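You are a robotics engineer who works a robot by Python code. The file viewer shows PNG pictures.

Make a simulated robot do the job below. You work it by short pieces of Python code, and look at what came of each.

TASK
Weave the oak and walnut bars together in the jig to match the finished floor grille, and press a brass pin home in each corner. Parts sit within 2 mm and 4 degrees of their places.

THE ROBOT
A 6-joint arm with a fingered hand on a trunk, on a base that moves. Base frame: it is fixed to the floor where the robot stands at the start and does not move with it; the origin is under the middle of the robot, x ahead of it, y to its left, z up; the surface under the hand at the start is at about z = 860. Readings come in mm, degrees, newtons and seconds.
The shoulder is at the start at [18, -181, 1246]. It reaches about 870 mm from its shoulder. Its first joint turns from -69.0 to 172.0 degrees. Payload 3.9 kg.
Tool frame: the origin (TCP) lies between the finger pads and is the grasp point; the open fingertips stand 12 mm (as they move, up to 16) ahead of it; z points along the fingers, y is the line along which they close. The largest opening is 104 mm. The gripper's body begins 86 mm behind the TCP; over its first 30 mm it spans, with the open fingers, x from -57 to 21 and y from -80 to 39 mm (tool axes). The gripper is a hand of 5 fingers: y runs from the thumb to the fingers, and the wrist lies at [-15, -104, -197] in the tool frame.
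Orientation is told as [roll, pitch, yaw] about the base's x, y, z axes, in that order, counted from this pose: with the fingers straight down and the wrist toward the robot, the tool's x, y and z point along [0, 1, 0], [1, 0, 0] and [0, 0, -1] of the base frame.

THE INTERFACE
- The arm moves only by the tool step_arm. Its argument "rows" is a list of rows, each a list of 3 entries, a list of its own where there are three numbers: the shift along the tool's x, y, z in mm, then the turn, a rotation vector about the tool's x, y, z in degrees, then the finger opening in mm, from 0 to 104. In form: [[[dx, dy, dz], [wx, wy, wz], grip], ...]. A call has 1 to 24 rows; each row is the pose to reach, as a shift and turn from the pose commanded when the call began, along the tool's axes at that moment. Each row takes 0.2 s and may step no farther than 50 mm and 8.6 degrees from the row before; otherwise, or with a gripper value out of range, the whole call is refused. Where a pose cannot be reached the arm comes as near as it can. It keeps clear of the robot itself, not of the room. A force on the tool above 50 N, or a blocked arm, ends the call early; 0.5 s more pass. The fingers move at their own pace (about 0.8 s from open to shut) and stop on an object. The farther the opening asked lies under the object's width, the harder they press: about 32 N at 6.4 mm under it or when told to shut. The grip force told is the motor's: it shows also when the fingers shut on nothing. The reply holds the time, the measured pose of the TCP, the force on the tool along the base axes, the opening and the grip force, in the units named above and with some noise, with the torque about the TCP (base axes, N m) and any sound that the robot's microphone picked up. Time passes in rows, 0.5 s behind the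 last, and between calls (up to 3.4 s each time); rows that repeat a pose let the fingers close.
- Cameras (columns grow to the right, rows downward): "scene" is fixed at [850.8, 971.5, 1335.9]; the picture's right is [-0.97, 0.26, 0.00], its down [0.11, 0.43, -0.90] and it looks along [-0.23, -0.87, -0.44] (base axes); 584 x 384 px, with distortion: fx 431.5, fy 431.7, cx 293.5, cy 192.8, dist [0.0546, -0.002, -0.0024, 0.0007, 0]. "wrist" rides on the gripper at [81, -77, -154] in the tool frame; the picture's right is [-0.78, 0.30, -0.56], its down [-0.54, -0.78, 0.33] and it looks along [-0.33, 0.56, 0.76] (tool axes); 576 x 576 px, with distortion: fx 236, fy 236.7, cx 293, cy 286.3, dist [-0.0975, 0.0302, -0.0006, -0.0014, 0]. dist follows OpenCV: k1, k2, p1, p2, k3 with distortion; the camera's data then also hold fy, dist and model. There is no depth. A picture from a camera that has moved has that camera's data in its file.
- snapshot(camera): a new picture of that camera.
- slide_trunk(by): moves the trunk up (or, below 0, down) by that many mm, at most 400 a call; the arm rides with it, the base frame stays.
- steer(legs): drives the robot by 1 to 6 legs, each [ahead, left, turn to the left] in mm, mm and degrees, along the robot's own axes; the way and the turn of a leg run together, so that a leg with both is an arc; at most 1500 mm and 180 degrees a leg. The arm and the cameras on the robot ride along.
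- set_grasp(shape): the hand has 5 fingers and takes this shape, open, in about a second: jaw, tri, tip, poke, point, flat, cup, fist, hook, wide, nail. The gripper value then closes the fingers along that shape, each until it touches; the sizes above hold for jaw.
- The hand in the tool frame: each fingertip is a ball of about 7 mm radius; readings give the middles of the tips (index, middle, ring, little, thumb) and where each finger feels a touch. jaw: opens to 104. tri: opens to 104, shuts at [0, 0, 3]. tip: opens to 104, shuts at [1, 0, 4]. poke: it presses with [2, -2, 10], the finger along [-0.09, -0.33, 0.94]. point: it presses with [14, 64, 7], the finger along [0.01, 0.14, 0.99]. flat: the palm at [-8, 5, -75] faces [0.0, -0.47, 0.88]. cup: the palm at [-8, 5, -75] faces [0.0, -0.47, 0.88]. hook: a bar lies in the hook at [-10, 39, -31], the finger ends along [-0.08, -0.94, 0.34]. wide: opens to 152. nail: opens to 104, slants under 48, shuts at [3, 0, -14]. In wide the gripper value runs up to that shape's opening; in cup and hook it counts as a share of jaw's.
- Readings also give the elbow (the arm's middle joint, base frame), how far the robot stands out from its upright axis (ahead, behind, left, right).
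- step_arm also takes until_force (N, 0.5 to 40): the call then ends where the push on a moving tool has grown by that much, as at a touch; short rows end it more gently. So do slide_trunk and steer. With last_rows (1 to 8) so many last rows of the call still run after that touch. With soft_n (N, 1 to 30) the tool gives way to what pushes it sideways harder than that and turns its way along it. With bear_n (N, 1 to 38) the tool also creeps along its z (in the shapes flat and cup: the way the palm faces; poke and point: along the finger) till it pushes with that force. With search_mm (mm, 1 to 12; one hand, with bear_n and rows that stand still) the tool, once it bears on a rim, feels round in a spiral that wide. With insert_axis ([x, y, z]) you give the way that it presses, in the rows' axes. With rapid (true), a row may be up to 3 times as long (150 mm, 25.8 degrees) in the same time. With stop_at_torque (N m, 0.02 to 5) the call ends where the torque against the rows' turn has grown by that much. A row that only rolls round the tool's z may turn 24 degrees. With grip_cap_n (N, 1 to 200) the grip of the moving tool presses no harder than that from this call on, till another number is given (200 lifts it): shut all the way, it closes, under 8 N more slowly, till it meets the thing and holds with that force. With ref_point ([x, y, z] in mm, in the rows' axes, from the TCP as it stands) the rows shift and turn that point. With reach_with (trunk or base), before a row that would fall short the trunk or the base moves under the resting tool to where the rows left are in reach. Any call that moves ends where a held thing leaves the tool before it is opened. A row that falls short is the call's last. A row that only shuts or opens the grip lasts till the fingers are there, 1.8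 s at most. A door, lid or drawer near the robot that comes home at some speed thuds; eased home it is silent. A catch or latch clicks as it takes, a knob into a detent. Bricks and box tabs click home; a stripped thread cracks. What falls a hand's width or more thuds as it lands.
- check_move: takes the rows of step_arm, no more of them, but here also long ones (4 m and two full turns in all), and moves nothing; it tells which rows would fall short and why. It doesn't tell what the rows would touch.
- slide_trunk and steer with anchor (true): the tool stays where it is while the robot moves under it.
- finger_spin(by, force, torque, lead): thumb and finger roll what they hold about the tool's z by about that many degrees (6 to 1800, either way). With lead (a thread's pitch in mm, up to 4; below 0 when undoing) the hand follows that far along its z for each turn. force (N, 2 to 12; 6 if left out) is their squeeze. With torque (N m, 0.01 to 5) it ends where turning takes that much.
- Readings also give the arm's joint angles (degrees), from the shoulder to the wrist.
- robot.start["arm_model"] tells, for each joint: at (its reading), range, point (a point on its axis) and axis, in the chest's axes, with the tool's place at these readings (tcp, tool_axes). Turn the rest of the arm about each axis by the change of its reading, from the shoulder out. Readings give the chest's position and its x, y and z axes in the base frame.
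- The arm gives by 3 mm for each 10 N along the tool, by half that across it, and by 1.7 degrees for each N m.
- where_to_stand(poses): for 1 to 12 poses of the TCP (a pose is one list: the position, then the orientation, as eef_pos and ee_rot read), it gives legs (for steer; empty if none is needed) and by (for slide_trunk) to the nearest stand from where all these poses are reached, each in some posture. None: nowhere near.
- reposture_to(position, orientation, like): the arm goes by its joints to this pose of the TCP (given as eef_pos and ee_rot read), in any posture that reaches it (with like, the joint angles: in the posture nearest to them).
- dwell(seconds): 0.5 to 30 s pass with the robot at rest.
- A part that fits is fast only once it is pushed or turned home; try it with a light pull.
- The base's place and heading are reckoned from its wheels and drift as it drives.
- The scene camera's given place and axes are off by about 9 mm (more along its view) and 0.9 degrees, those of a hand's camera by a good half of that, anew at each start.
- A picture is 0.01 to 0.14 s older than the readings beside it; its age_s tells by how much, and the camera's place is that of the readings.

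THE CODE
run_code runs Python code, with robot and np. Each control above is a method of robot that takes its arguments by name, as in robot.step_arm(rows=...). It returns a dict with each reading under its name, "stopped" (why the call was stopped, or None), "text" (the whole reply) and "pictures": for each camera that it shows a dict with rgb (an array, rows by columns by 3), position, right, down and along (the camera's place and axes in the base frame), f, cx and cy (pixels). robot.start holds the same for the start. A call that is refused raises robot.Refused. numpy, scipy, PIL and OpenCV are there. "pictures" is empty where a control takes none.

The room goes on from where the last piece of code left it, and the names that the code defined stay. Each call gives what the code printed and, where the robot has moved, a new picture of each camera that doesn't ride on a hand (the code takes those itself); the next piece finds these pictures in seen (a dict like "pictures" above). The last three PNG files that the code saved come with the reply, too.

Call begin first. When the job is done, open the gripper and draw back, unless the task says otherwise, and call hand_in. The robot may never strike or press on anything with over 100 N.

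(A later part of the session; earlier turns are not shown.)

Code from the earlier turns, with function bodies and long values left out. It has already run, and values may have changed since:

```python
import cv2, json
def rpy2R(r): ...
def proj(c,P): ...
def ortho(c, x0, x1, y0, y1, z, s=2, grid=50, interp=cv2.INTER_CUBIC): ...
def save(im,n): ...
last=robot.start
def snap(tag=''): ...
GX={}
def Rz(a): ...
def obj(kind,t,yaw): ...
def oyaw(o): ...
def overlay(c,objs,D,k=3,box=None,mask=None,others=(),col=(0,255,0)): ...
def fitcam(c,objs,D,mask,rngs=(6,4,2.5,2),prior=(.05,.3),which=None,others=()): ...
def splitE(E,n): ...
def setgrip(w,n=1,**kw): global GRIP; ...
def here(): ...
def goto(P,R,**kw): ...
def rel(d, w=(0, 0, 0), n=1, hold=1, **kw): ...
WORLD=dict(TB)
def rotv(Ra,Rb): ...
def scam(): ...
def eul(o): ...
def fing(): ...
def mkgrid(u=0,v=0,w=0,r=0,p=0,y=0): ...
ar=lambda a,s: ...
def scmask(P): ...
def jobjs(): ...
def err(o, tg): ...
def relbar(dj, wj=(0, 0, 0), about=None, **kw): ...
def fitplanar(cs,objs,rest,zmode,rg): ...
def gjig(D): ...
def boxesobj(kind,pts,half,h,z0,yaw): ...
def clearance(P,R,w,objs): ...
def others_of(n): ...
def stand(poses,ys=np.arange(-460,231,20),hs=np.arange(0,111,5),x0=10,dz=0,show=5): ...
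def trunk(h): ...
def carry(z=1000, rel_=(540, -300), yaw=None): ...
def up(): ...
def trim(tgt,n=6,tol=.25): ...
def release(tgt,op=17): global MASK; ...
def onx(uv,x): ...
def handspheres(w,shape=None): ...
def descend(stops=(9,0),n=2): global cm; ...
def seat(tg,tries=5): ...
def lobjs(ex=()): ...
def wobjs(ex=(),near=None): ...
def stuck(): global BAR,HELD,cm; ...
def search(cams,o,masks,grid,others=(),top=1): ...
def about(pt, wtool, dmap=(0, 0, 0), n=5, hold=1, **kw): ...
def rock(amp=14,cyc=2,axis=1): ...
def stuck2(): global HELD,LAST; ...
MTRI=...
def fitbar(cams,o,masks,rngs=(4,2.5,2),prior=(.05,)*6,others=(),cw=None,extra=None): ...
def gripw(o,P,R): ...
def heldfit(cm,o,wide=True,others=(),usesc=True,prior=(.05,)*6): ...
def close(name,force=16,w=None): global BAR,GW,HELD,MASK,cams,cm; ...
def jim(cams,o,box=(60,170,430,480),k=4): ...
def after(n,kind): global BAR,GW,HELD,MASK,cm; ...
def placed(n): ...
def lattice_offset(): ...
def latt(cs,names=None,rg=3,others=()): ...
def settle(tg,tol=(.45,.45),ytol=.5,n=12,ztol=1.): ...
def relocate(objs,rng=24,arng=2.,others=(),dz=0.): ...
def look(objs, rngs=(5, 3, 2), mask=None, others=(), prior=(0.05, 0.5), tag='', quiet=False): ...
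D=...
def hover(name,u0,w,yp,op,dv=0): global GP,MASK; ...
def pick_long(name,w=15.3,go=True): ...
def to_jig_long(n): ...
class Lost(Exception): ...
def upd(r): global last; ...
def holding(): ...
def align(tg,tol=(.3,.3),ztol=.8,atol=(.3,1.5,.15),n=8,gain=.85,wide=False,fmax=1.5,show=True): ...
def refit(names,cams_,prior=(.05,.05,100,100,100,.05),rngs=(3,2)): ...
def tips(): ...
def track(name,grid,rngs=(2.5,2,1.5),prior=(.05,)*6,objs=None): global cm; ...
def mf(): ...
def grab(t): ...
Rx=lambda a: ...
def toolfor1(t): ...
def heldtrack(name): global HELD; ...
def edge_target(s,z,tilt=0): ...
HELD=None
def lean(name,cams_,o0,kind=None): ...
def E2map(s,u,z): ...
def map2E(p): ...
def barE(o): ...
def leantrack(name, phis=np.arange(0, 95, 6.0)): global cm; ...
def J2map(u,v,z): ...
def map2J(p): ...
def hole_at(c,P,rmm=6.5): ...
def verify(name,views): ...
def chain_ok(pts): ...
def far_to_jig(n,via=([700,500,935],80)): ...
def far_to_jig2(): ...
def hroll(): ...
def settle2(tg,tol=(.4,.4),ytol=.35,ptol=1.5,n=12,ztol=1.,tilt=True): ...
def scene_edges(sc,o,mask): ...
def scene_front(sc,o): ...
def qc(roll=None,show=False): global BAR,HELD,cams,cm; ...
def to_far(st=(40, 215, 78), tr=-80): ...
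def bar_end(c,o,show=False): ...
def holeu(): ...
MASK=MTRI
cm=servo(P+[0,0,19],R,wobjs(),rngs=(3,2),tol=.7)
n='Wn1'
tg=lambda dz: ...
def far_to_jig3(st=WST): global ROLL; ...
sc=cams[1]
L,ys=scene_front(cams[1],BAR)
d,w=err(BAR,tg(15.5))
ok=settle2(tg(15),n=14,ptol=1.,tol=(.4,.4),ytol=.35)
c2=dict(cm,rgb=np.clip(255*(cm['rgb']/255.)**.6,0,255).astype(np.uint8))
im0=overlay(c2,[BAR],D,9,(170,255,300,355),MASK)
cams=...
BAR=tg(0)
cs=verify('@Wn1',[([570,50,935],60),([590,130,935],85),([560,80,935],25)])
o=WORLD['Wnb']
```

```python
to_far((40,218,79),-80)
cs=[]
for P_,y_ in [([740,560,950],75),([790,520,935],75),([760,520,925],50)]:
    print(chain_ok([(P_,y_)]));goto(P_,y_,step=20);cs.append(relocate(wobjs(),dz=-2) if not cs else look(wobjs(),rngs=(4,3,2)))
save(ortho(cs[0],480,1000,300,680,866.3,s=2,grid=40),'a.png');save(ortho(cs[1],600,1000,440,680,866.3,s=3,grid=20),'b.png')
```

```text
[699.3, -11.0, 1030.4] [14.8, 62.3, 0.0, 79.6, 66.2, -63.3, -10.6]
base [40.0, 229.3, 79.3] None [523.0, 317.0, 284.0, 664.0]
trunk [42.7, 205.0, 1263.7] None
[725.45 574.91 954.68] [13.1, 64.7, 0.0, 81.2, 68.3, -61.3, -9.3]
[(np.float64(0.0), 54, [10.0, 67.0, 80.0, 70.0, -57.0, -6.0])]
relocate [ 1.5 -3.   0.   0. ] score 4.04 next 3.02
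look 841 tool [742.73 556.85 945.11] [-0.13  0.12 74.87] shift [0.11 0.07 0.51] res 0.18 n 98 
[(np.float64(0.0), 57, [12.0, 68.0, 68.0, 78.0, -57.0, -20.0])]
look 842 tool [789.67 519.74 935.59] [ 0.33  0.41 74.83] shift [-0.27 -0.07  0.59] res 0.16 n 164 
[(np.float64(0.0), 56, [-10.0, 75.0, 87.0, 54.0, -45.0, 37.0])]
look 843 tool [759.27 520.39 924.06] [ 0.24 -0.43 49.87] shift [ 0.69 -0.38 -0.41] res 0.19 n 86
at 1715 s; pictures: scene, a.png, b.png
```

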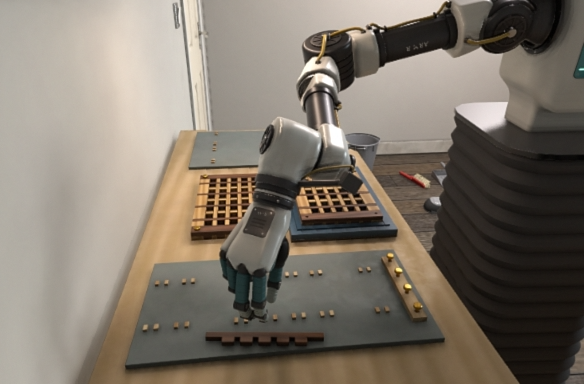

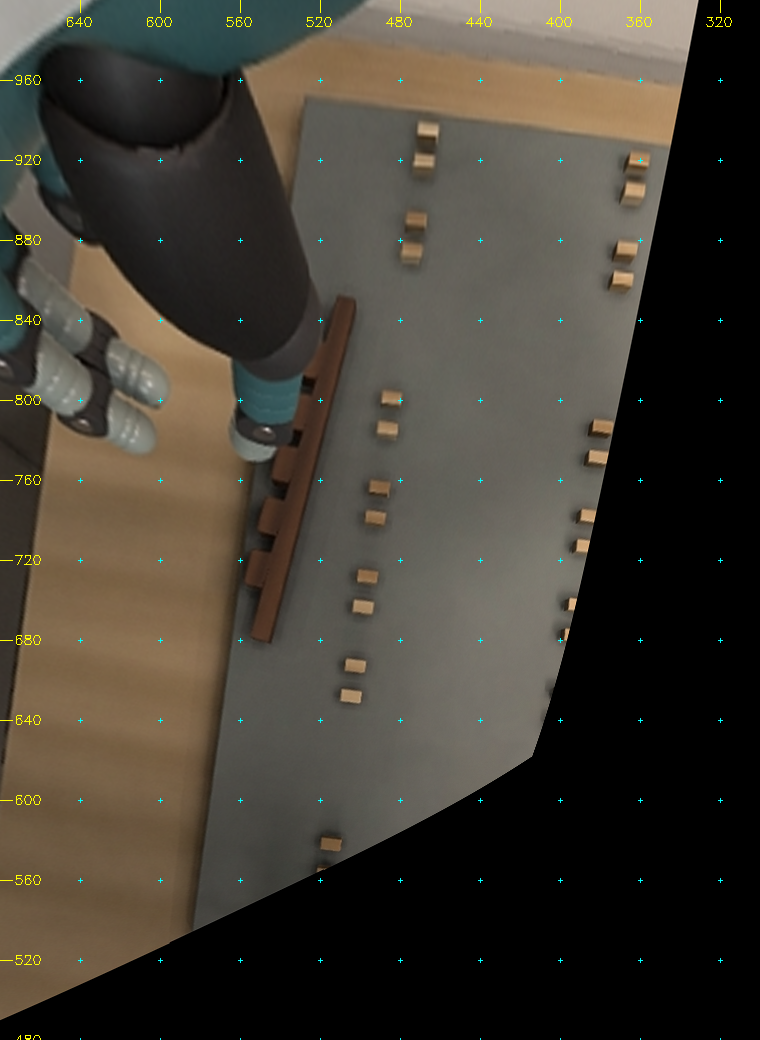

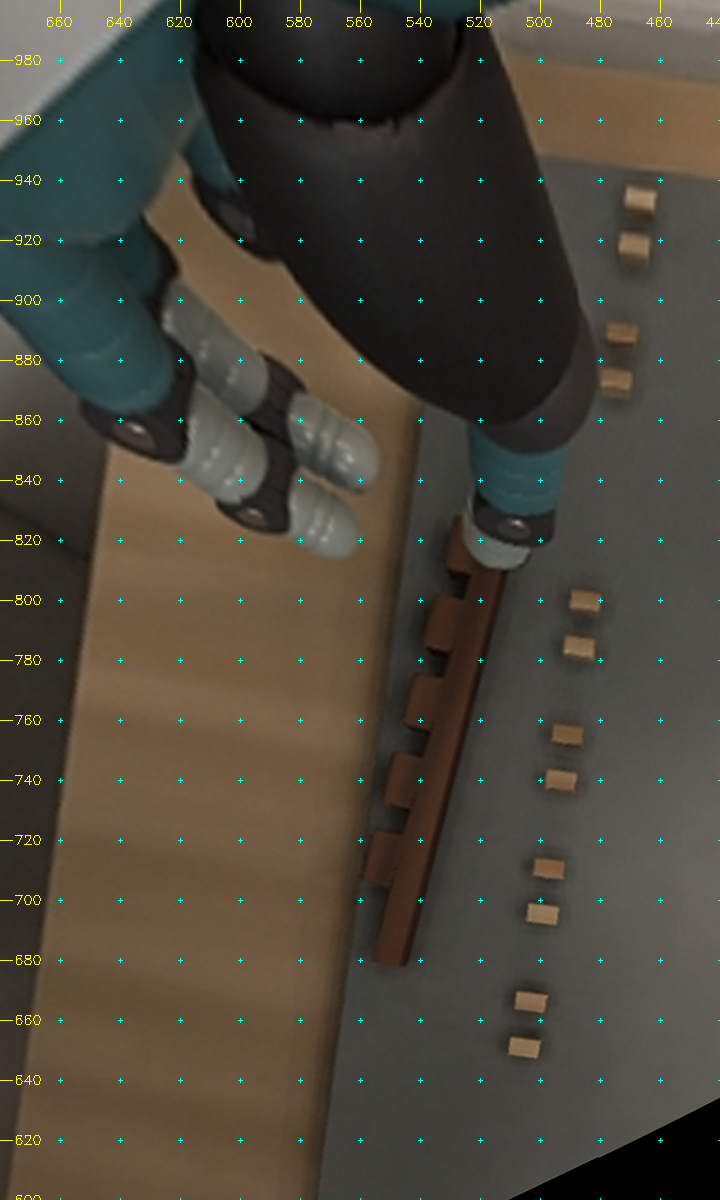

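```python
GX['tray2']=lambda D:(splitE(np.array([[(-460,0,0),(0,0,0)],[(0,0,0),(0,-200,0)]],float),8),np.array([(-460,0,-200,0,-9,-.1)]))
T2=obj('tray2',[951,527.5,866.3],-7.7)
T2,x,e,n_,sd=fitbar(cs,T2,[MASK]*3,(4,3,2),(.05,.05,100,100,100,.05),others=wobjs());print(T2['t'],oyaw(T2),e,n_,sd)
WORLD['T2']=T2
cs=[fitcam(c,wobjs(),D,MASK,(3,2))[0] for c in cs]
o=WORLD['Wnb'];WORLD['Wnb']=obj('Wn',[*o['t'][:2],870.25],Rz(-14.3)@Rx(90))
refit(['Wnb'],cs,(.05,100,.05,100,.05,100))
TR=T2['R'];ty=oyaw(T2);ED2=T2['t']+TR@[-187,0,0]
def F2map(s,u,z): return ED2*[1,1,0]+TR@[u,s,0]+[0,0,z]
def map2F(p): q=(np.array(p)-ED2*[1,1,0])@TR;return q[...,[1,0,2]]
def barF(o):
    A=[map2F(o['t']+o['R']@[u,-3.95,0]) for u in(-60,0,60)];w=o['R'][:,2]
    return np.array(A).round(1).tolist(),'lean %.1f'%np.degrees(np.arctan2(w[2],-w@TR[:,1])),'yaw off %.2f'%(np.degrees(np.arctan2(o['R'][1,0],o['R'][0,0]))-ty)
print(barF(WORLD['Wnb']))
save(overlay(cs[1],wobjs(),D,2,(0,100,500,560),MASK),'w.png')
```

```text
[952.14 526.53 866.3 ] -7.777053638257299 0.1417686304881306 [85, 86, 56] [0.07 0.11 0.   0.   0.   0.02]
Wnb moved [-0.19  0.    0.08  0.   -0.06  0.  ] res 0.21 [23, 82, 27] [765.02 541.44 870.25] [ 90.    -0.   -14.36]
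([[-3.7, -60.0, 866.3], [-10.5, -0.4, 866.3], [-17.4, 59.2, 866.3]], 'lean -0.0', 'yaw off -6.58')
at 1715 s; pictures: w.png
```

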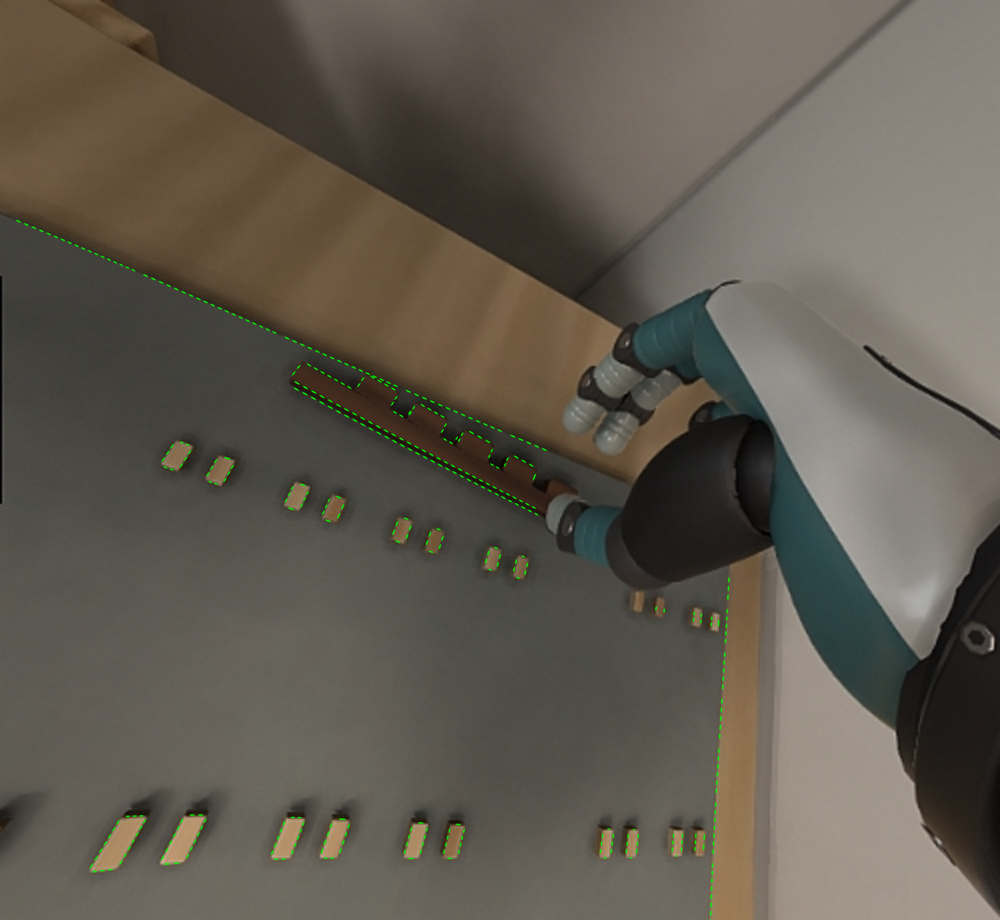

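```python
RP=rpy2R([0,0,78])
def thumb_to(s,u,z=876.6,n=None,**kw):
    d=F2map(s,u,z)-tips()[4];return rel(d,rotv(here()[1],RP),n=n or max(1,int(np.ceil(np.linalg.norm(d)/3))),**kw)
def flattrack():
    global cm
    cm=look(wobjs(['Wnb']),rngs=(3,2),others=[WORLD['Wnb']],quiet=True);cams_=[cm]
    o,g,s=search(cams_,WORLD['Wnb'],[MASK],mkgrid(ar(2,1),0,np.arange(-8,2.1,.7),0,ar(6,.4),0),wobjs(['Wnb']))
    o,x,e,n_,sd=fitbar(cams_,o,[MASK],(2,1.5),(.05,100,.05,100,.05,100),others=wobjs(['Wnb']));WORLD['Wnb']=o
    print(barF(o),'res %.2f'%e,n_,'thumb',map2F(tips()[4]).round(1),last.get('touch'),mf())
def face_s(e): 
    o=WORLD['Wnb'];return map2F(o['t']+o['R']@[e,0,19.03])[:2]
setgrip(28,2)
s0,u0=face_s(14)
goto(F2map(s0-10,u0,895)-RP@np.array([0,-21.5,3]),RP,step=15);cm=look(wobjs(),rngs=(3,2))
thumb_to(s0-10,u0,880);cm=look(wobjs(),rngs=(3,2),quiet=True)
thumb_to(s0-9.5,u0,until_force=2);flattrack()
thumb_to(s0-6.8+5,u0,n=8,until_force=2.5);flattrack()
save(overlay(cm,wobjs(),D,3,(40,170,430,500),MASK),'w.png')
```

```text
look 844 tool [777.8  531.2  897.08] [-0.1   0.06 77.99] shift [-0.74  0.03  0.02] res 0.18 n 183 
([[-3.2, -60.2, 866.3], [-10.2, -0.6, 866.3], [-17.2, 59.0, 866.3]], 'lean -0.0', 'yaw off -6.68') res 0.10 [76] thumb [-40.3  11.1 877.2] None [ 0.4  -0.07 -0.16]
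([[-2.1, -61.0, 866.3], [-4.9, -1.1, 866.3], [-7.7, 58.9, 866.3]], 'lean -0.0', 'yaw off -2.68') res 0.08 [74] thumb [-33.1  12.  877.1] None [ 0.05 -0.23  0.11]
at 1724 s; pictures: scene, w.png
```

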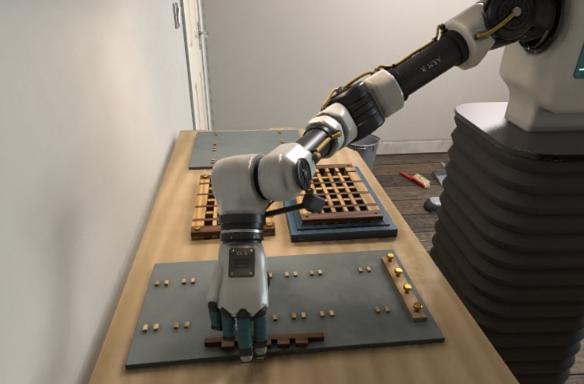

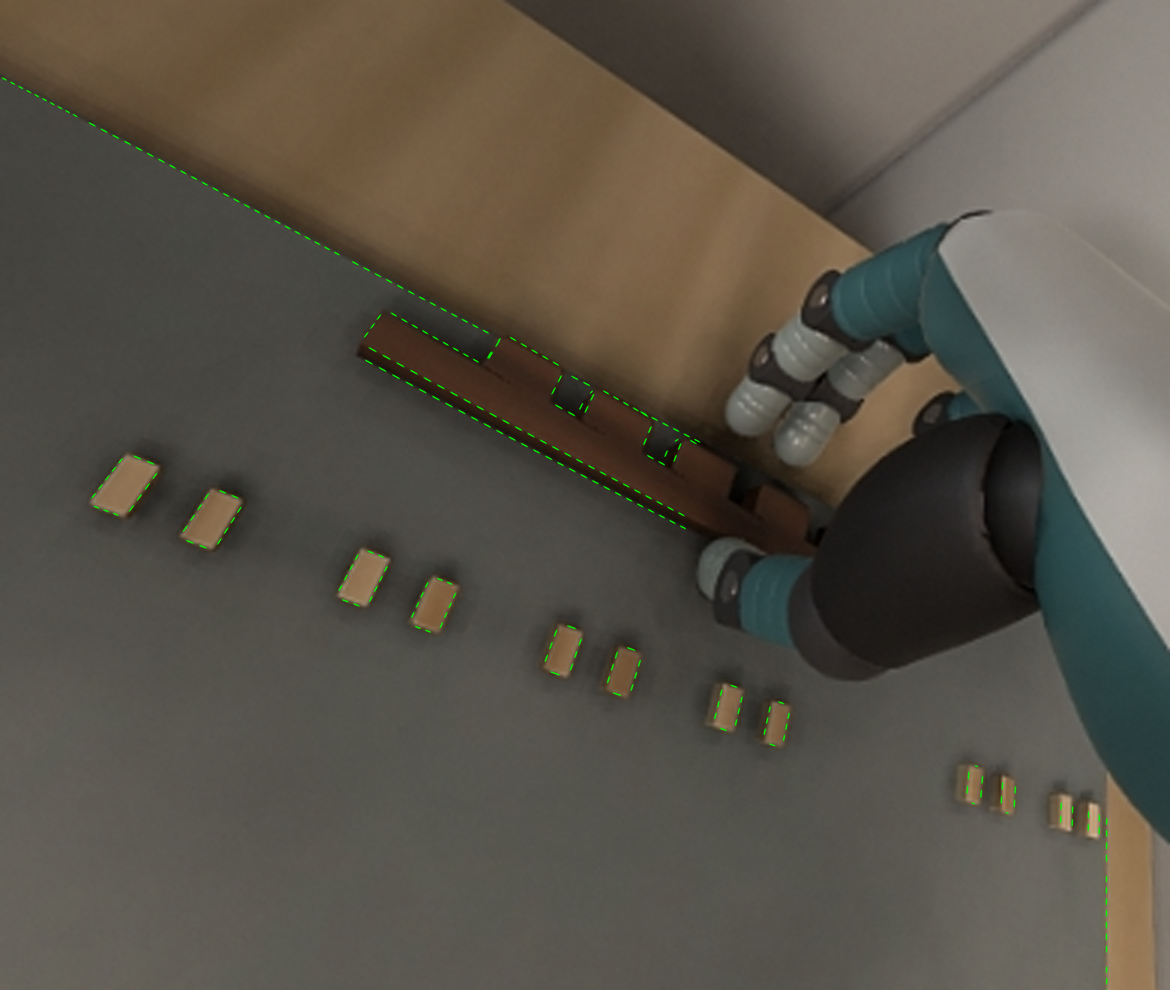

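```python
def Fstate():
    o=WORLD['Wnb'];return map2F(o['t'])[0],np.degrees(np.arctan2(o['R'][1,0],o['R'][0,0]))-ty
for k in range(9):
    s,yo=Fstate()
    if s>7.3: break
    e=float(np.clip(-yo*5,-9,9));step=min(3.2,8.3-s);s0,u0=face_s(e);cur=map2F(tips()[4])
    if abs(cur[1]-u0)>1.5:
        thumb_to(min(cur[0],s0-8.3)-1.5,cur[1],876.8,n=1);thumb_to(s0-10,u0,876.8);cm=look(wobjs(),rngs=(3,2),quiet=True)
    thumb_to(s0-8.3+step,u0,876.8,n=6,until_force=2.5);flattrack()
save(overlay(cm,wobjs(),D,3,(40,170,430,500),MASK),'w.png')
```

```text
STOP stopped in row 4: the force on the tool changed by as much as was asked; the commanded pos
([[-2.1, -61.0, 866.3], [-4.9, -1.0, 866.3], [-7.6, 58.9, 866.3]], 'lean -0.0', 'yaw off -2.64') res 0.07 [71] thumb [-32.2   6.4 877.1] [None, None, None, None, [4.0, -25.8, 11.9]] [ 0.3  -0.61  2.79]
STOP stopped in row 6: the force on the tool changed by as much as was asked; the commanded pos
([[-1.2, -61.1, 866.3], [-2.5, -1.1, 866.3], [-3.8, 58.9, 866.3]], 'lean -0.0', 'yaw off -1.27') res 0.07 [72] thumb [-30.1   8.  876.7] [None, None, None, None, [3.3, -24.0, 11.7]] [-0.44 -0.29  2.25]
([[0.1, -61.1, 866.3], [-0.7, -1.1, 866.3], [-1.4, 58.9, 866.3]], 'lean -0.0', 'yaw off -0.70') res 0.06 [64] thumb [-28.4   0.4 875.1] [None, None, None, None, [5.1, -25.2, 11.5]] [ 0.09 -1.15  2.76]
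([[2.6, -61.5, 866.3], [3.3, -1.5, 866.3], [3.9, 58.5, 866.3]], 'lean -0.0', 'yaw off 0.63') res 0.07 [63] thumb [-22.9   1.1 877.4] None [-0.12 -0.1  -0.22]
([[4.4, -61.3, 866.3], [4.9, -1.3, 866.3], [5.5, 58.7, 866.3]], 'lean -0.0', 'yaw off 0.53') res 0.08 [61] thumb [-22.6  -3.9 876.1] None [ 0.19 -0.04  0.25]
([[9.8, -61.3, 866.3], [8.8, -1.3, 866.3], [7.8, 58.7, 866.3]], 'lean -0.0', 'yaw off -0.93') res 0.09 [59] thumb [-18.7  -5.  875.5] None [-0.25  0.01  0.01]
at 1745 s; pictures: scene, w.png
```

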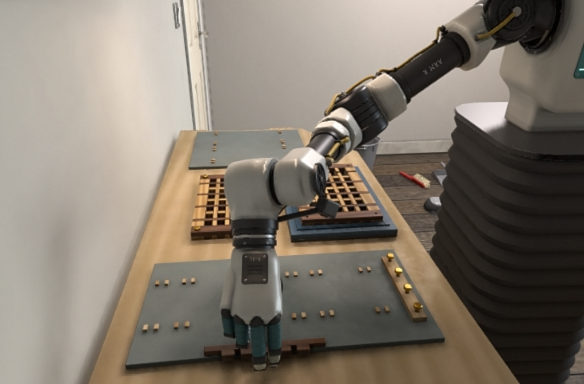

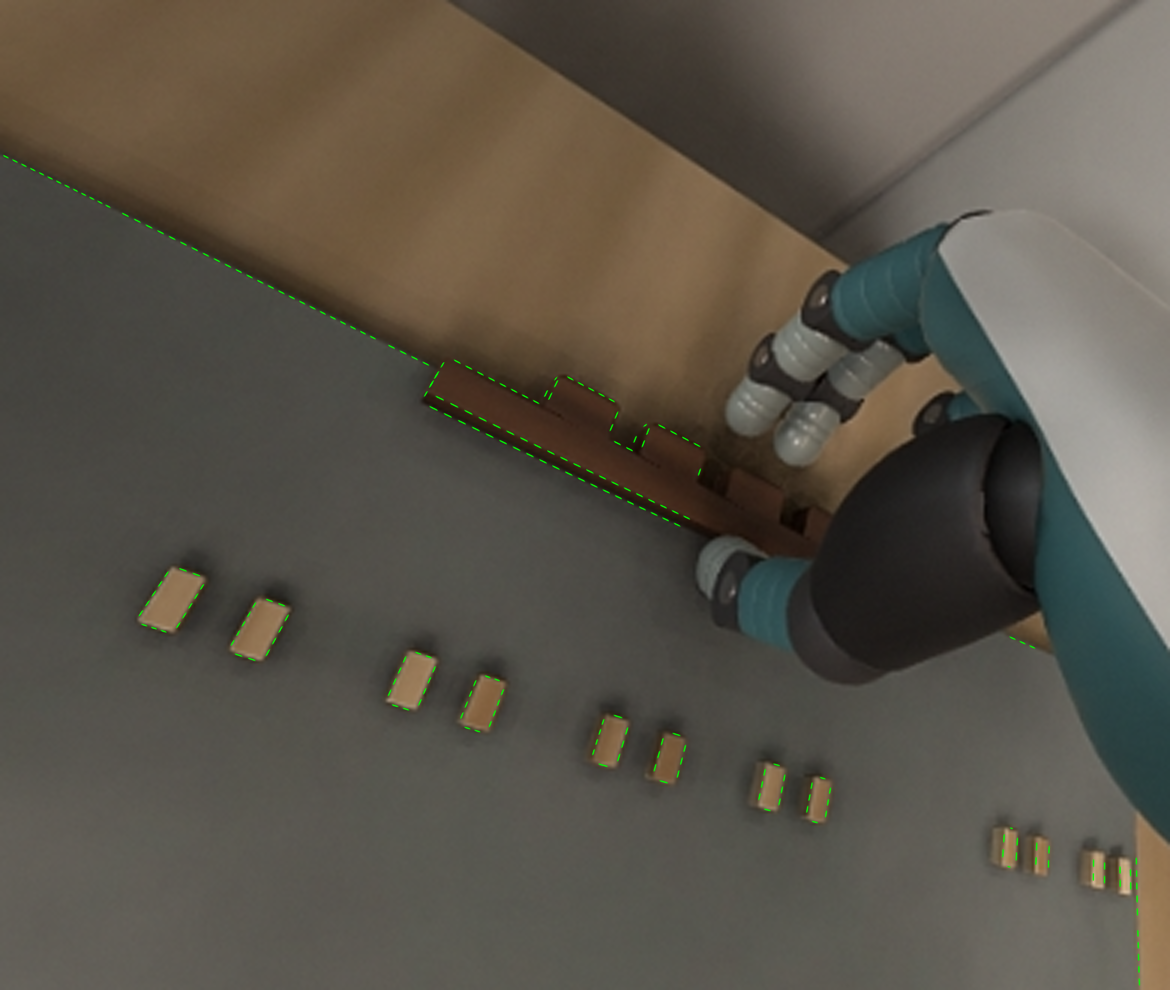

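```python
def leantrackF(phis=np.array([0,10,20,30,40,50,60,75,90.])):
    global cm,cams
    cm=look(wobjs(['Wnb']),rngs=(3,2),others=[WORLD['Wnb']],quiet=True);best=None;cams=[cm,scam()];ms=[MASK,scmask(here())];u0=map2F(WORLD['Wnb']['t'])[1]
    for ph in phis:
        Rb=Rz(ty)@Rx(90-ph);zA=max(856.8,866.3-11*np.sin(np.radians(ph)));sA=11*np.cos(np.radians(ph)) if zA>856.8 else 7
        o=obj('Wn',F2map(sA,u0,zA)-Rb@[0,-3.95,0],Rb)
        for ds in np.arange(-4,8,1.):
            for dy in (-1.4,-.7,0,.7,1.4):
                q=dict(o,t=o['t']+TR@[0,ds,0],R=Rz(dy)@o['R']);r=search(cams,q,ms,mkgrid(ar(1,1)),wobjs(['Wnb']))
                if best is None or r[2]>best[2]: best=r
    o,x,e,n_,sd=fitbar(cams,best[0],ms,(2.5,2,1.5),(.05,.3,.3,.05,.5,.1),others=wobjs(['Wnb']));WORLD['Wnb']=o
    print(barF(o),'res %.2f'%e,n_);print('tips',map2F(tips()[[0,1,4]]).round(1).tolist(),last.get('touch'),mf())
rel(TR@[0,-2,.8],n=1);rel(TR@[7.5,0,0],n=2);cm=look(wobjs(),rngs=(3,2),quiet=True);print(map2F(tips()[4]))
thumb_to(-17.2,map2F(tips()[4])[1],876.8,n=6,until_force=2.5)
leantrackF()
save(overlay(cm,wobjs(),D,3,(40,170,430,500),MASK),'w.png')
```

```text
[-20.61   3.05 876.6 ]
([[10.5, -61.5, 866.5], [10.2, -1.5, 866.4], [9.8, 58.5, 866.3]], 'lean -0.8', 'yaw off -0.34') res 0.11 [67, 35]
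tips [[26.4, -3.5, 876.6], [24.7, 14.1, 876.7], [-17.0, 2.8, 877.3]] None [-0.02  0.71 -0.38]
at 1749 s; pictures: scene, w.png
```

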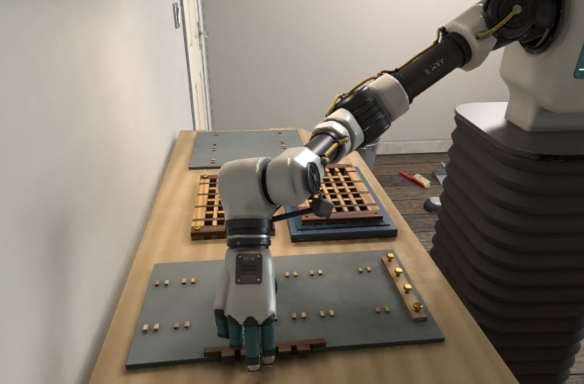

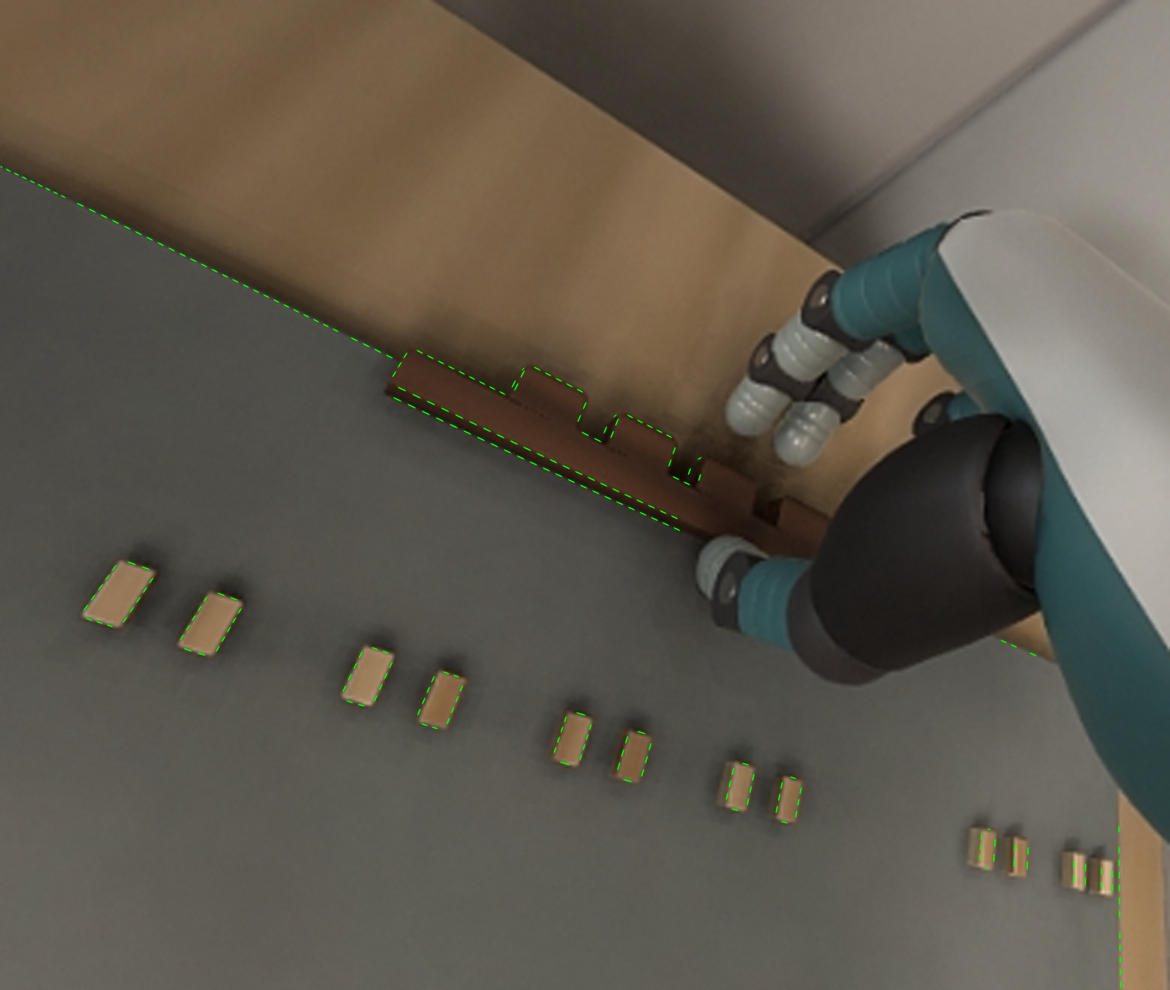

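```python
setgrip(33,2);cm=look(wobjs(),rngs=(3,2),quiet=True);print(map2F(tips()[[0,1,4]]))
thumb_to(-15.2,map2F(tips()[4])[1],877.2,n=6,until_force=2.5)
leantrackF()
save(overlay(cm,wobjs(),D,3,(40,170,430,500),MASK),'w.png');save(overlay(cams[1],[WORLD['Wnb']],D,6,(180,310,350,384)),'s.png')
```

```text
[[ 28.49  -2.5  876.52]
 [ 27.62  14.09 876.8 ]
 [-19.34   2.66 878.29]]
([[11.2, -61.6, 865.8], [10.9, -1.6, 865.7], [10.6, 58.4, 865.6]], 'lean 4.1', 'yaw off -0.32') res 0.09 [69, 36]
tips [[32.4, -2.1, 876.0], [31.7, 14.5, 876.3], [-16.7, 3.8, 877.3]] None [ 0.02  0.23 -0.02]
at 1753 s; pictures: scene, w.png, s.png
```

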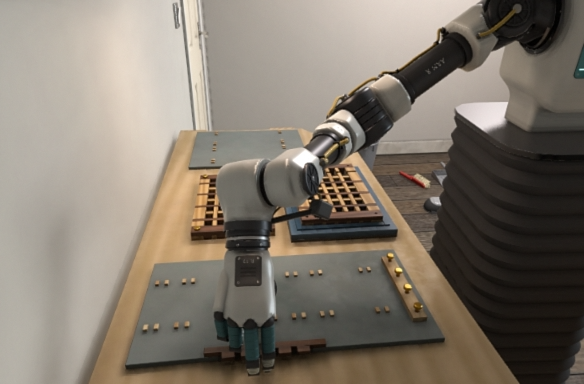

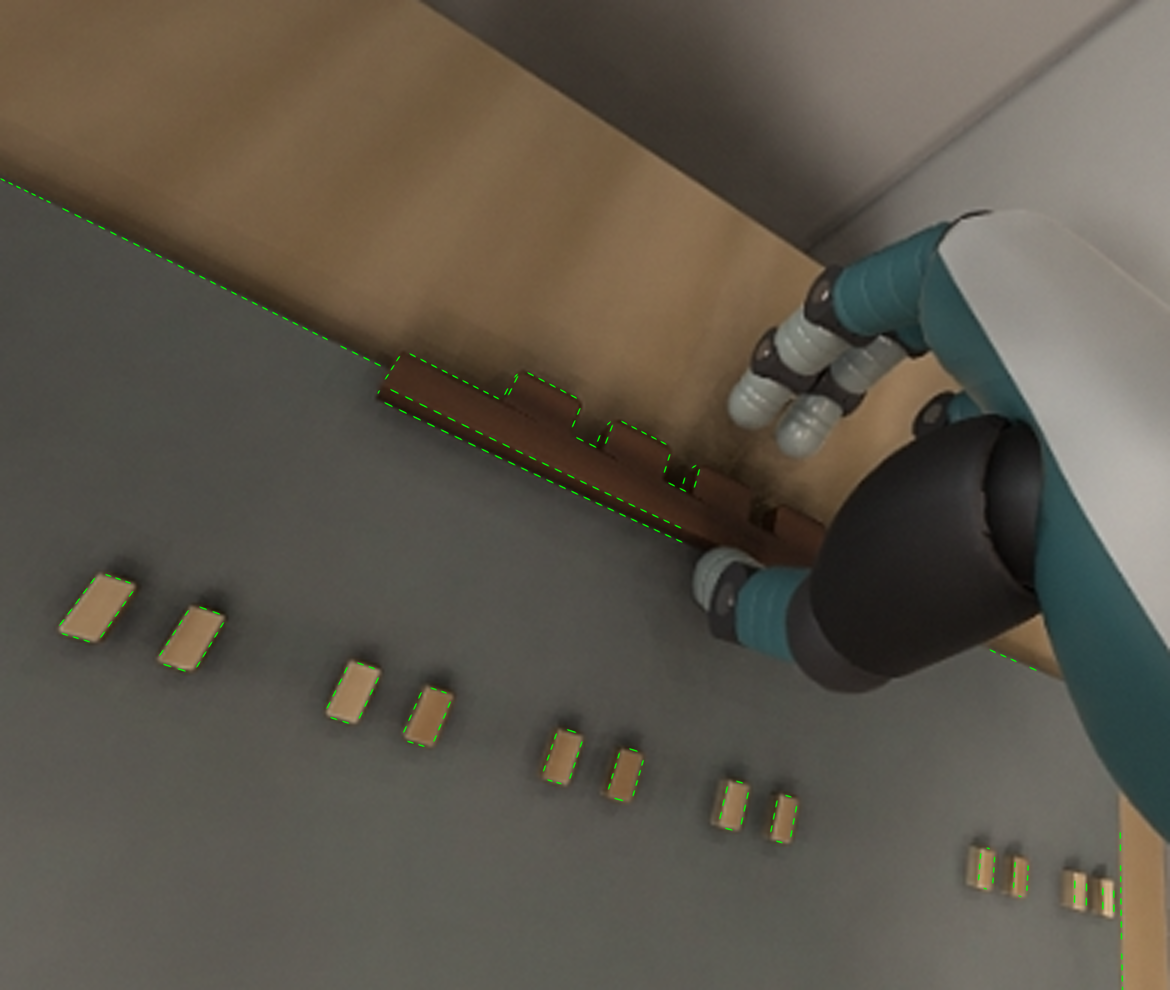

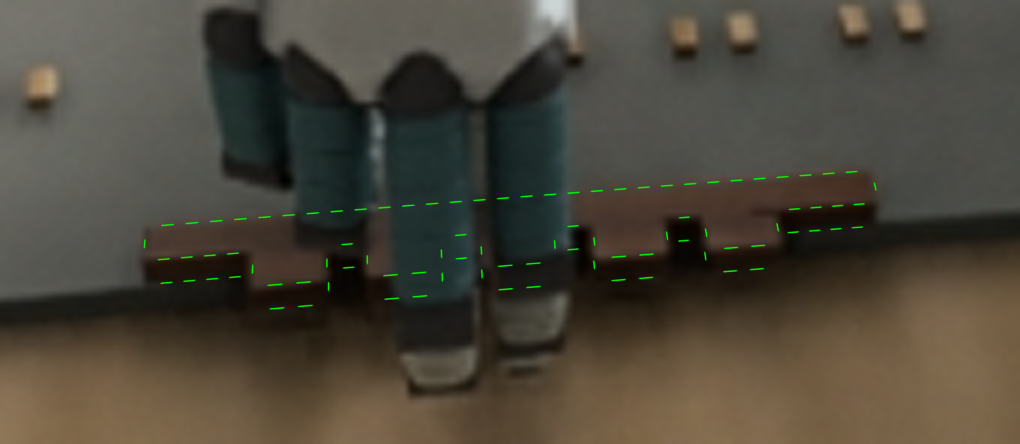

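```python
rel(TR@[0,1.4,0],n=4,until_force=2.5)
leantrackF()
save(overlay(cm,wobjs(),D,3,(40,170,430,500),MASK),'w.png');save(overlay(cams[1],[WORLD['Wnb']],D,6,(180,310,350,384)),'s.png')
```

```text
([[11.4, -61.6, 865.6], [11.1, -1.6, 865.5], [10.8, 58.4, 865.4]], 'lean 5.3', 'yaw off -0.29') res 0.08 [69, 36]
tips [[32.7, -2.5, 875.7], [32.0, 14.0, 876.0], [-16.4, 3.4, 877.0]] None [-0.22 -0.35  0.31]
at 1754 s; pictures: scene, w.png, s.png
```

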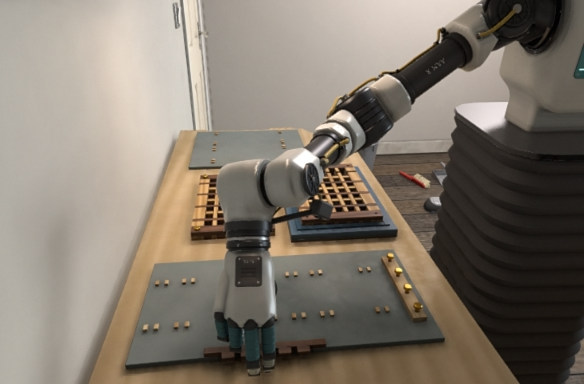

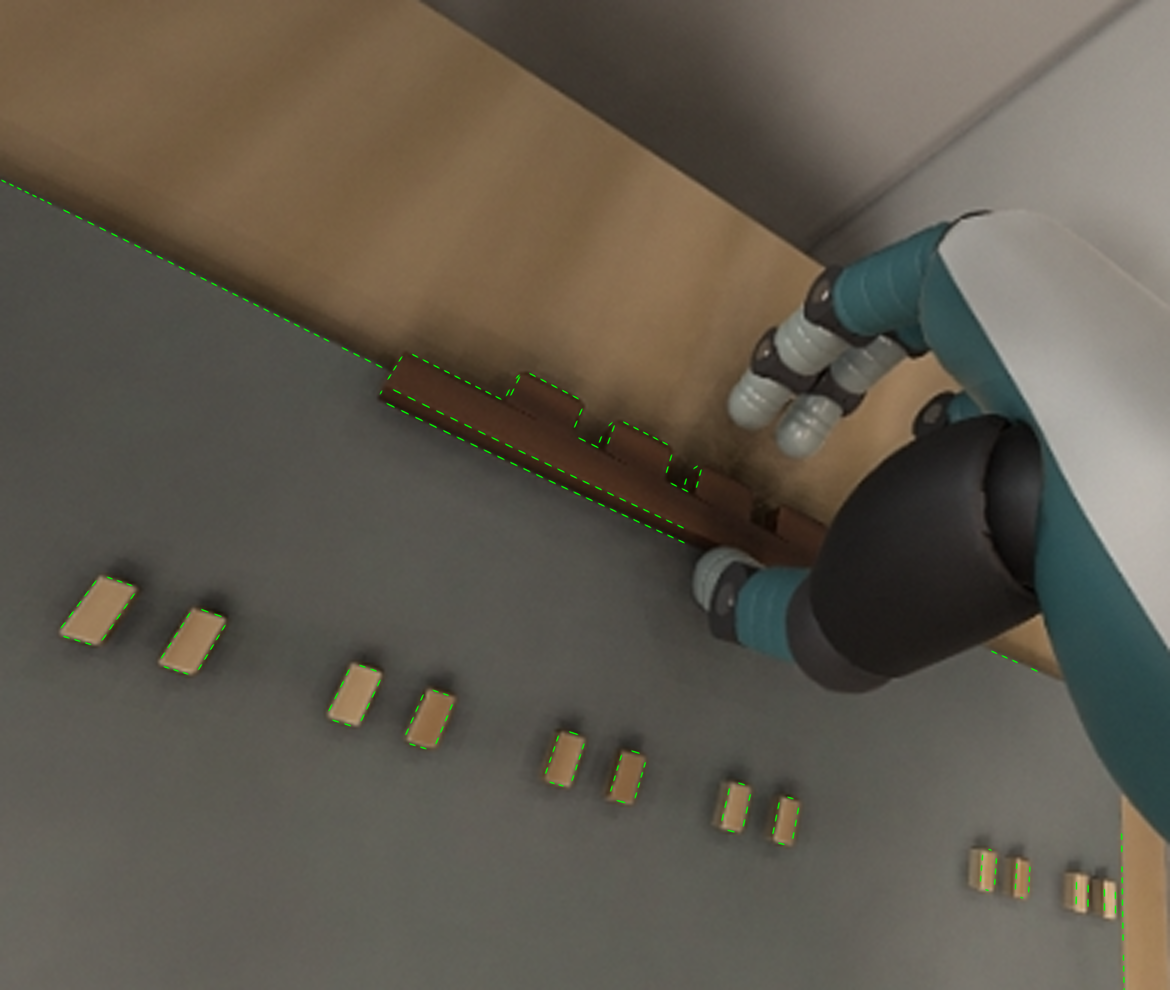

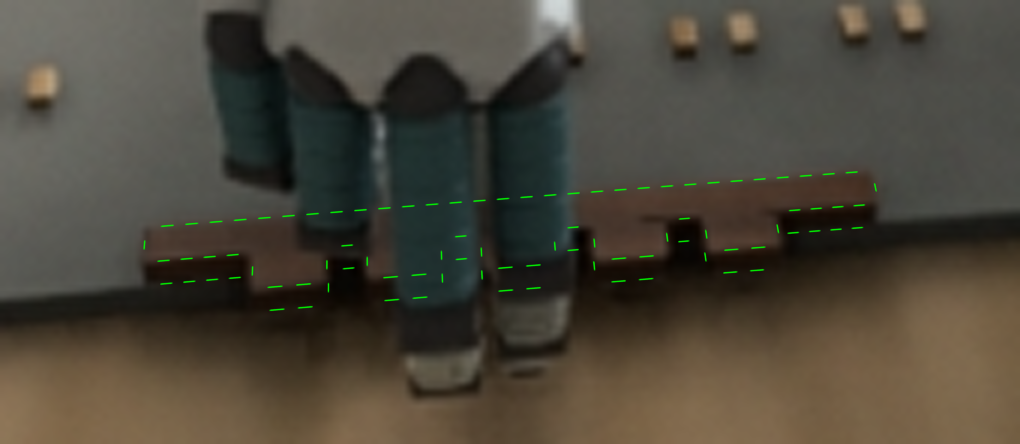

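```python
rel(TR@[0,-2.5,0],n=3)
leantrackF()
save(overlay(cm,wobjs(),D,3,(40,170,430,500),MASK),'w.png');save(overlay(cams[1],[WORLD['Wnb']],D,6,(180,310,350,384)),'s.png')
```

```text
([[11.6, -61.5, 866.5], [11.2, -1.5, 866.4], [10.8, 58.5, 866.3]], 'lean -0.8', 'yaw off -0.36') res 0.09 [66, 33]
tips [[31.0, -3.2, 875.4], [30.3, 13.4, 875.7], [-18.1, 2.8, 876.7]] None [-0.14 -0.23  0.31]
at 1756 s; pictures: scene, w.png, s.png
```

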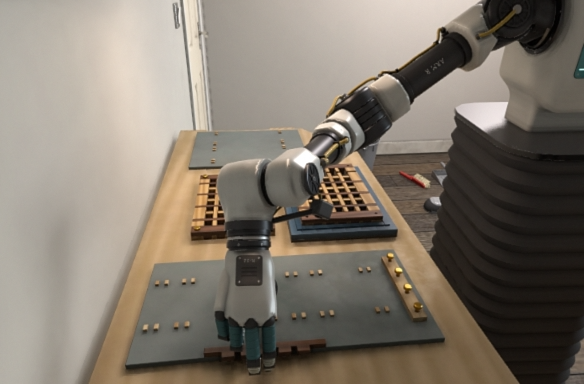

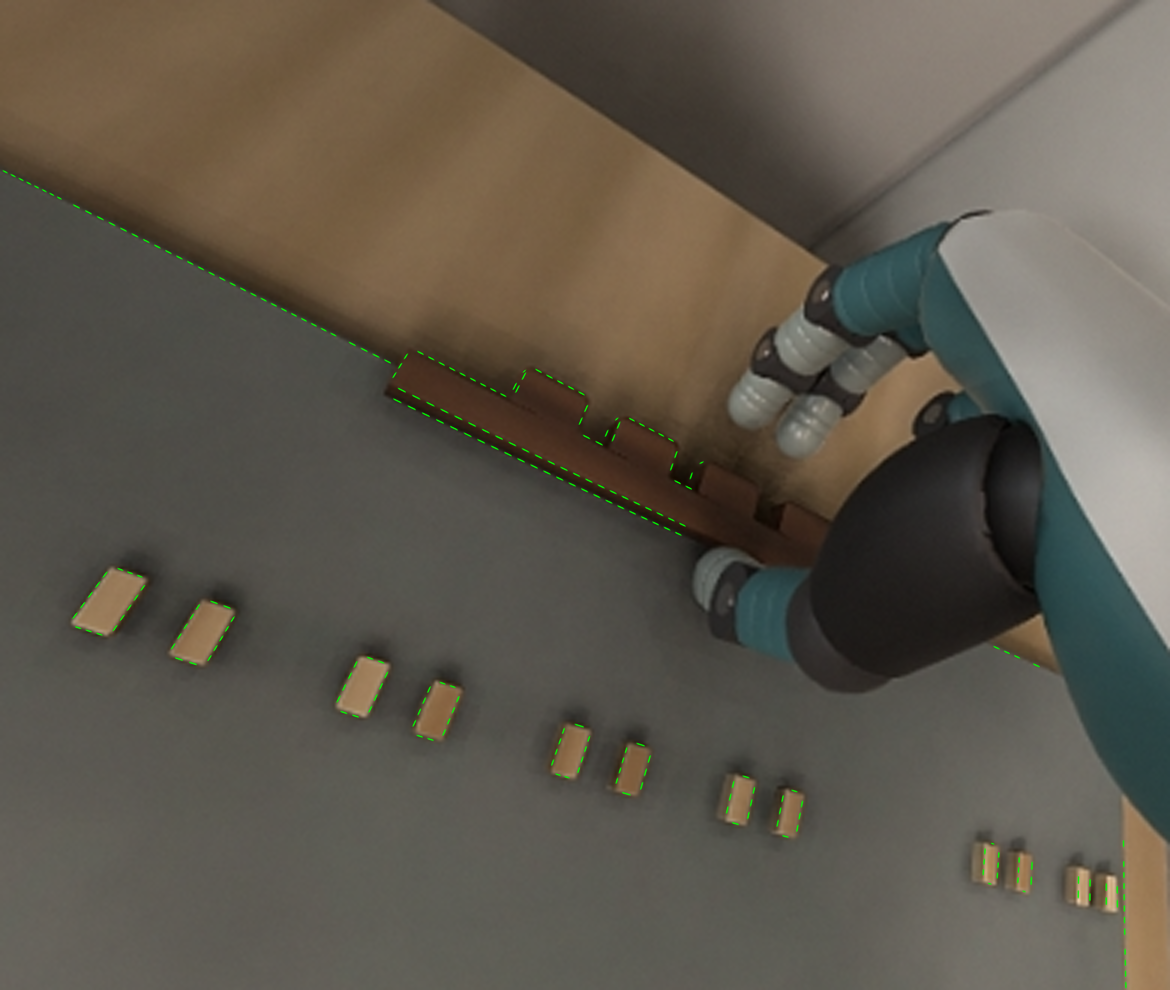

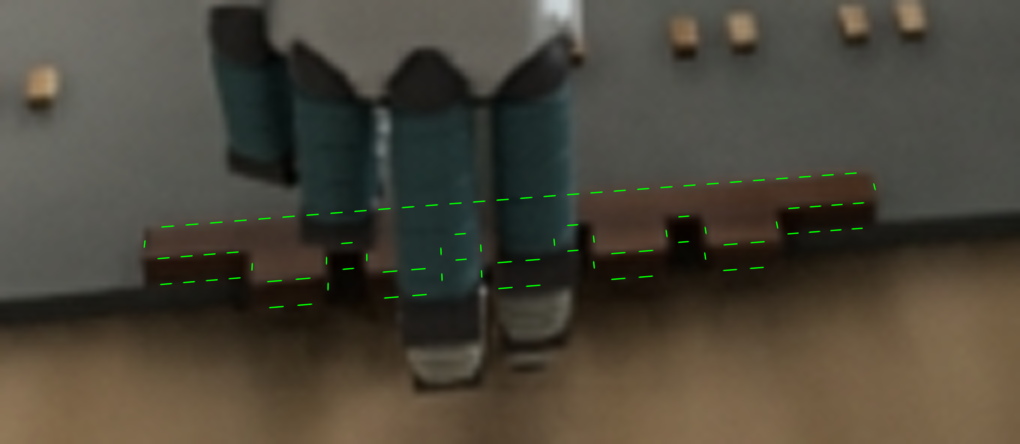

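```python
rel(TR@[0,3.6,0],n=6,until_force=2.5)
leantrackF()
if float(barF(WORLD['Wnb'])[1].split()[1])<25:
    rel(TR@[0,-2.5,0],n=3);leantrackF()
save(overlay(cm,wobjs(),D,3,(40,170,430,500),MASK),'w.png');save(overlay(cams[1],[WORLD['Wnb']],D,6,(180,310,350,384)),'s.png')
```

```text
([[10.4, -61.4, 857.0], [10.6, -1.4, 857.1], [10.7, 58.6, 857.1]], 'lean 43.7', 'yaw off 0.16') res 0.17 [62, 41]
tips [[35.1, -2.2, 875.8], [34.4, 14.4, 876.1], [-14.0, 3.7, 877.1]] None [-0.32 -0.17 -0.16]
at 1758 s; pictures: scene, w.png, s.png
```

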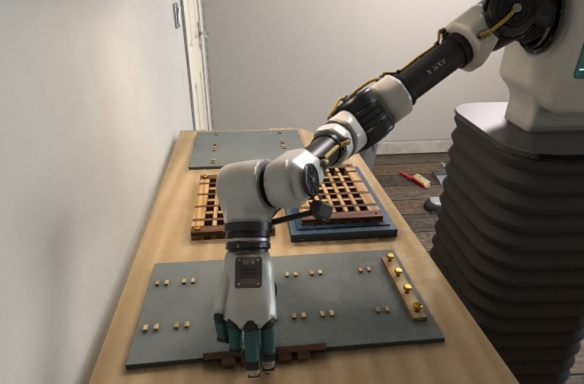

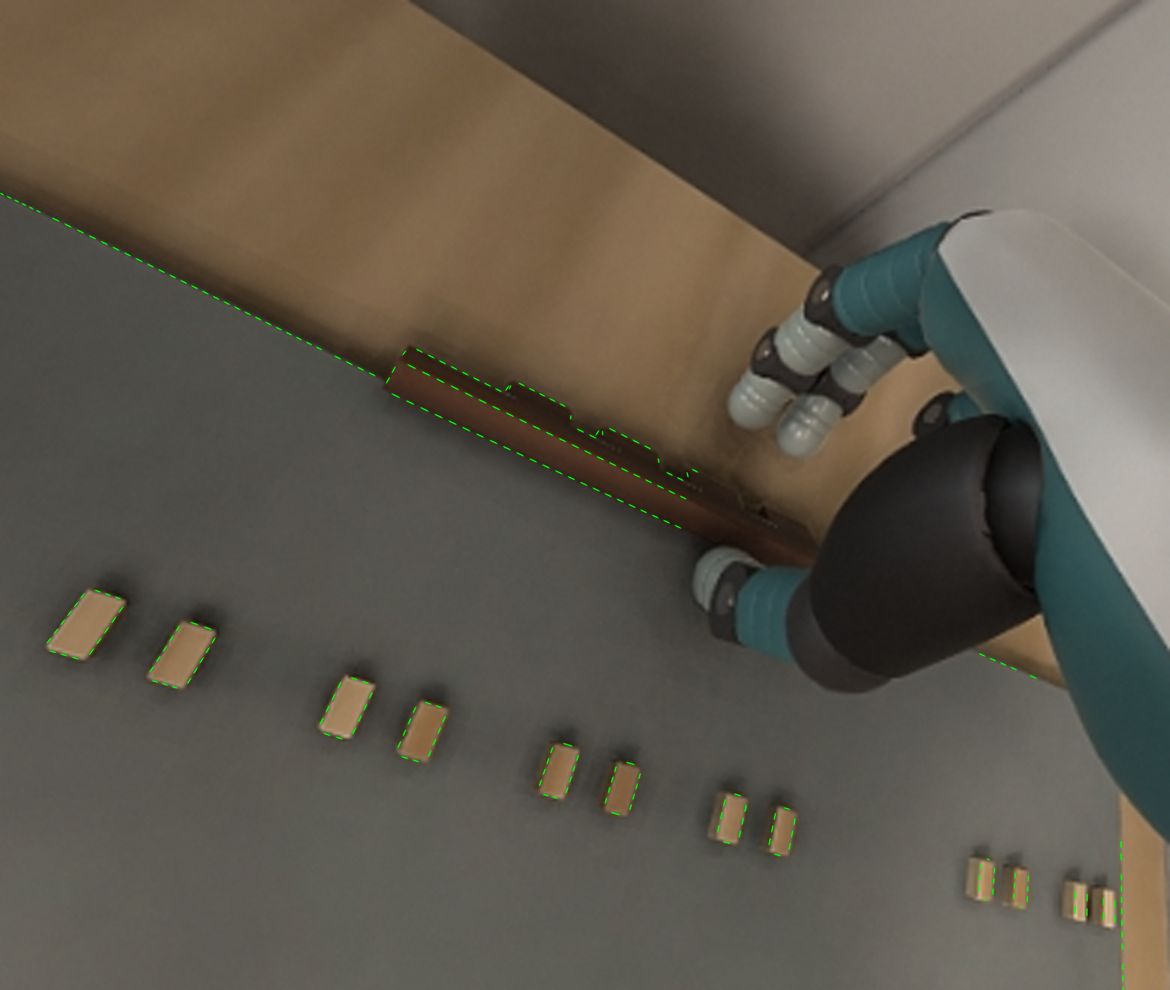

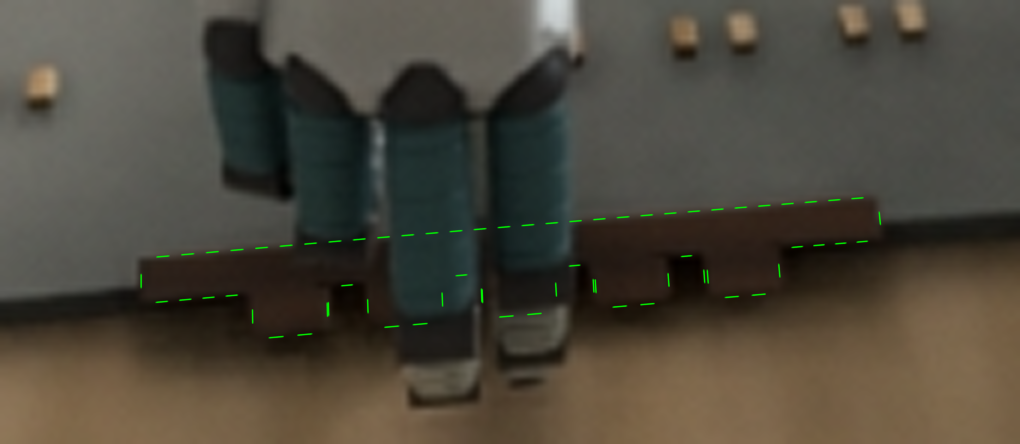

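```python
rel(TR@[0,-2,0],n=1);rel([0,0,55],n=8)
upd(robot.set_grasp(shape='poke'));SHAPE='poke';GRIP=0;print(last['fingertips'],last['grip_width'])
c=snap();
MPOKE=MTRI.copy();cv2.fillConvexPoly(MPOKE,np.array([[275,345],[300,310],[345,250],[360,260],[330,330],[320,375],[290,385],[272,370]]),1);MASK=MPOKE
def tip_to(s,u,z,n=None,i=0,**kw):
    d=F2map(s,u,z)-tips()[i];return rel(d,rotv(here()[1],RP),n=n or max(1,int(np.ceil(np.linalg.norm(d)/4))),**kw)
u0=map2F(WORLD['Wnb']['t'])[1]
cm=look(wobjs(),rngs=(4,3,2));tip_to(29,u0,900);cm=look(wobjs(),rngs=(3,2));tip_to(28,u0,872);cm=look(wobjs(),rngs=(3,2))
leantrackF(np.array([30,38,44,50,60.]))
im=overlay(cm,wobjs(),D,3,(40,170,430,500),MASK);save(im,'w.png')
```

```text
[[1.8, 2.5, 4.1], [-8.9, -3.5, -44.8], [-25.7, -7.5, -49.1], [-38.0, -9.3, -55.7], [11.1, 0.9, -37.9]] 0.0
look 866 tool [772.36 559.84 935.17] [ 0.11 -0.37 78.36] shift [-0.22  1.1  -0.59] res 0.12 n 150 
look 867 tool [773.93 581.05 903.15] [-0.22  0.22 77.9 ] shift [-0.2  -0.42 -0.25] res 0.17 n 173 
look 868 tool [772.44 580.42 874.73] [ 0.19 -0.   78.  ] shift [0.14 0.06 0.18] res 0.19 n 182 
([[10.2, -61.5, 856.8], [10.2, -1.5, 856.7], [10.3, 58.5, 856.6]], 'lean 44.3', 'yaw off 0.04') res 0.12 [68, 36]
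tips [[28.3, -1.7, 871.4], [24.8, 10.6, 921.0], [26.7, -4.5, 915.8]] None [ 0.4   0.16 -0.12]
at 1770 s; pictures: scene, w.png
```

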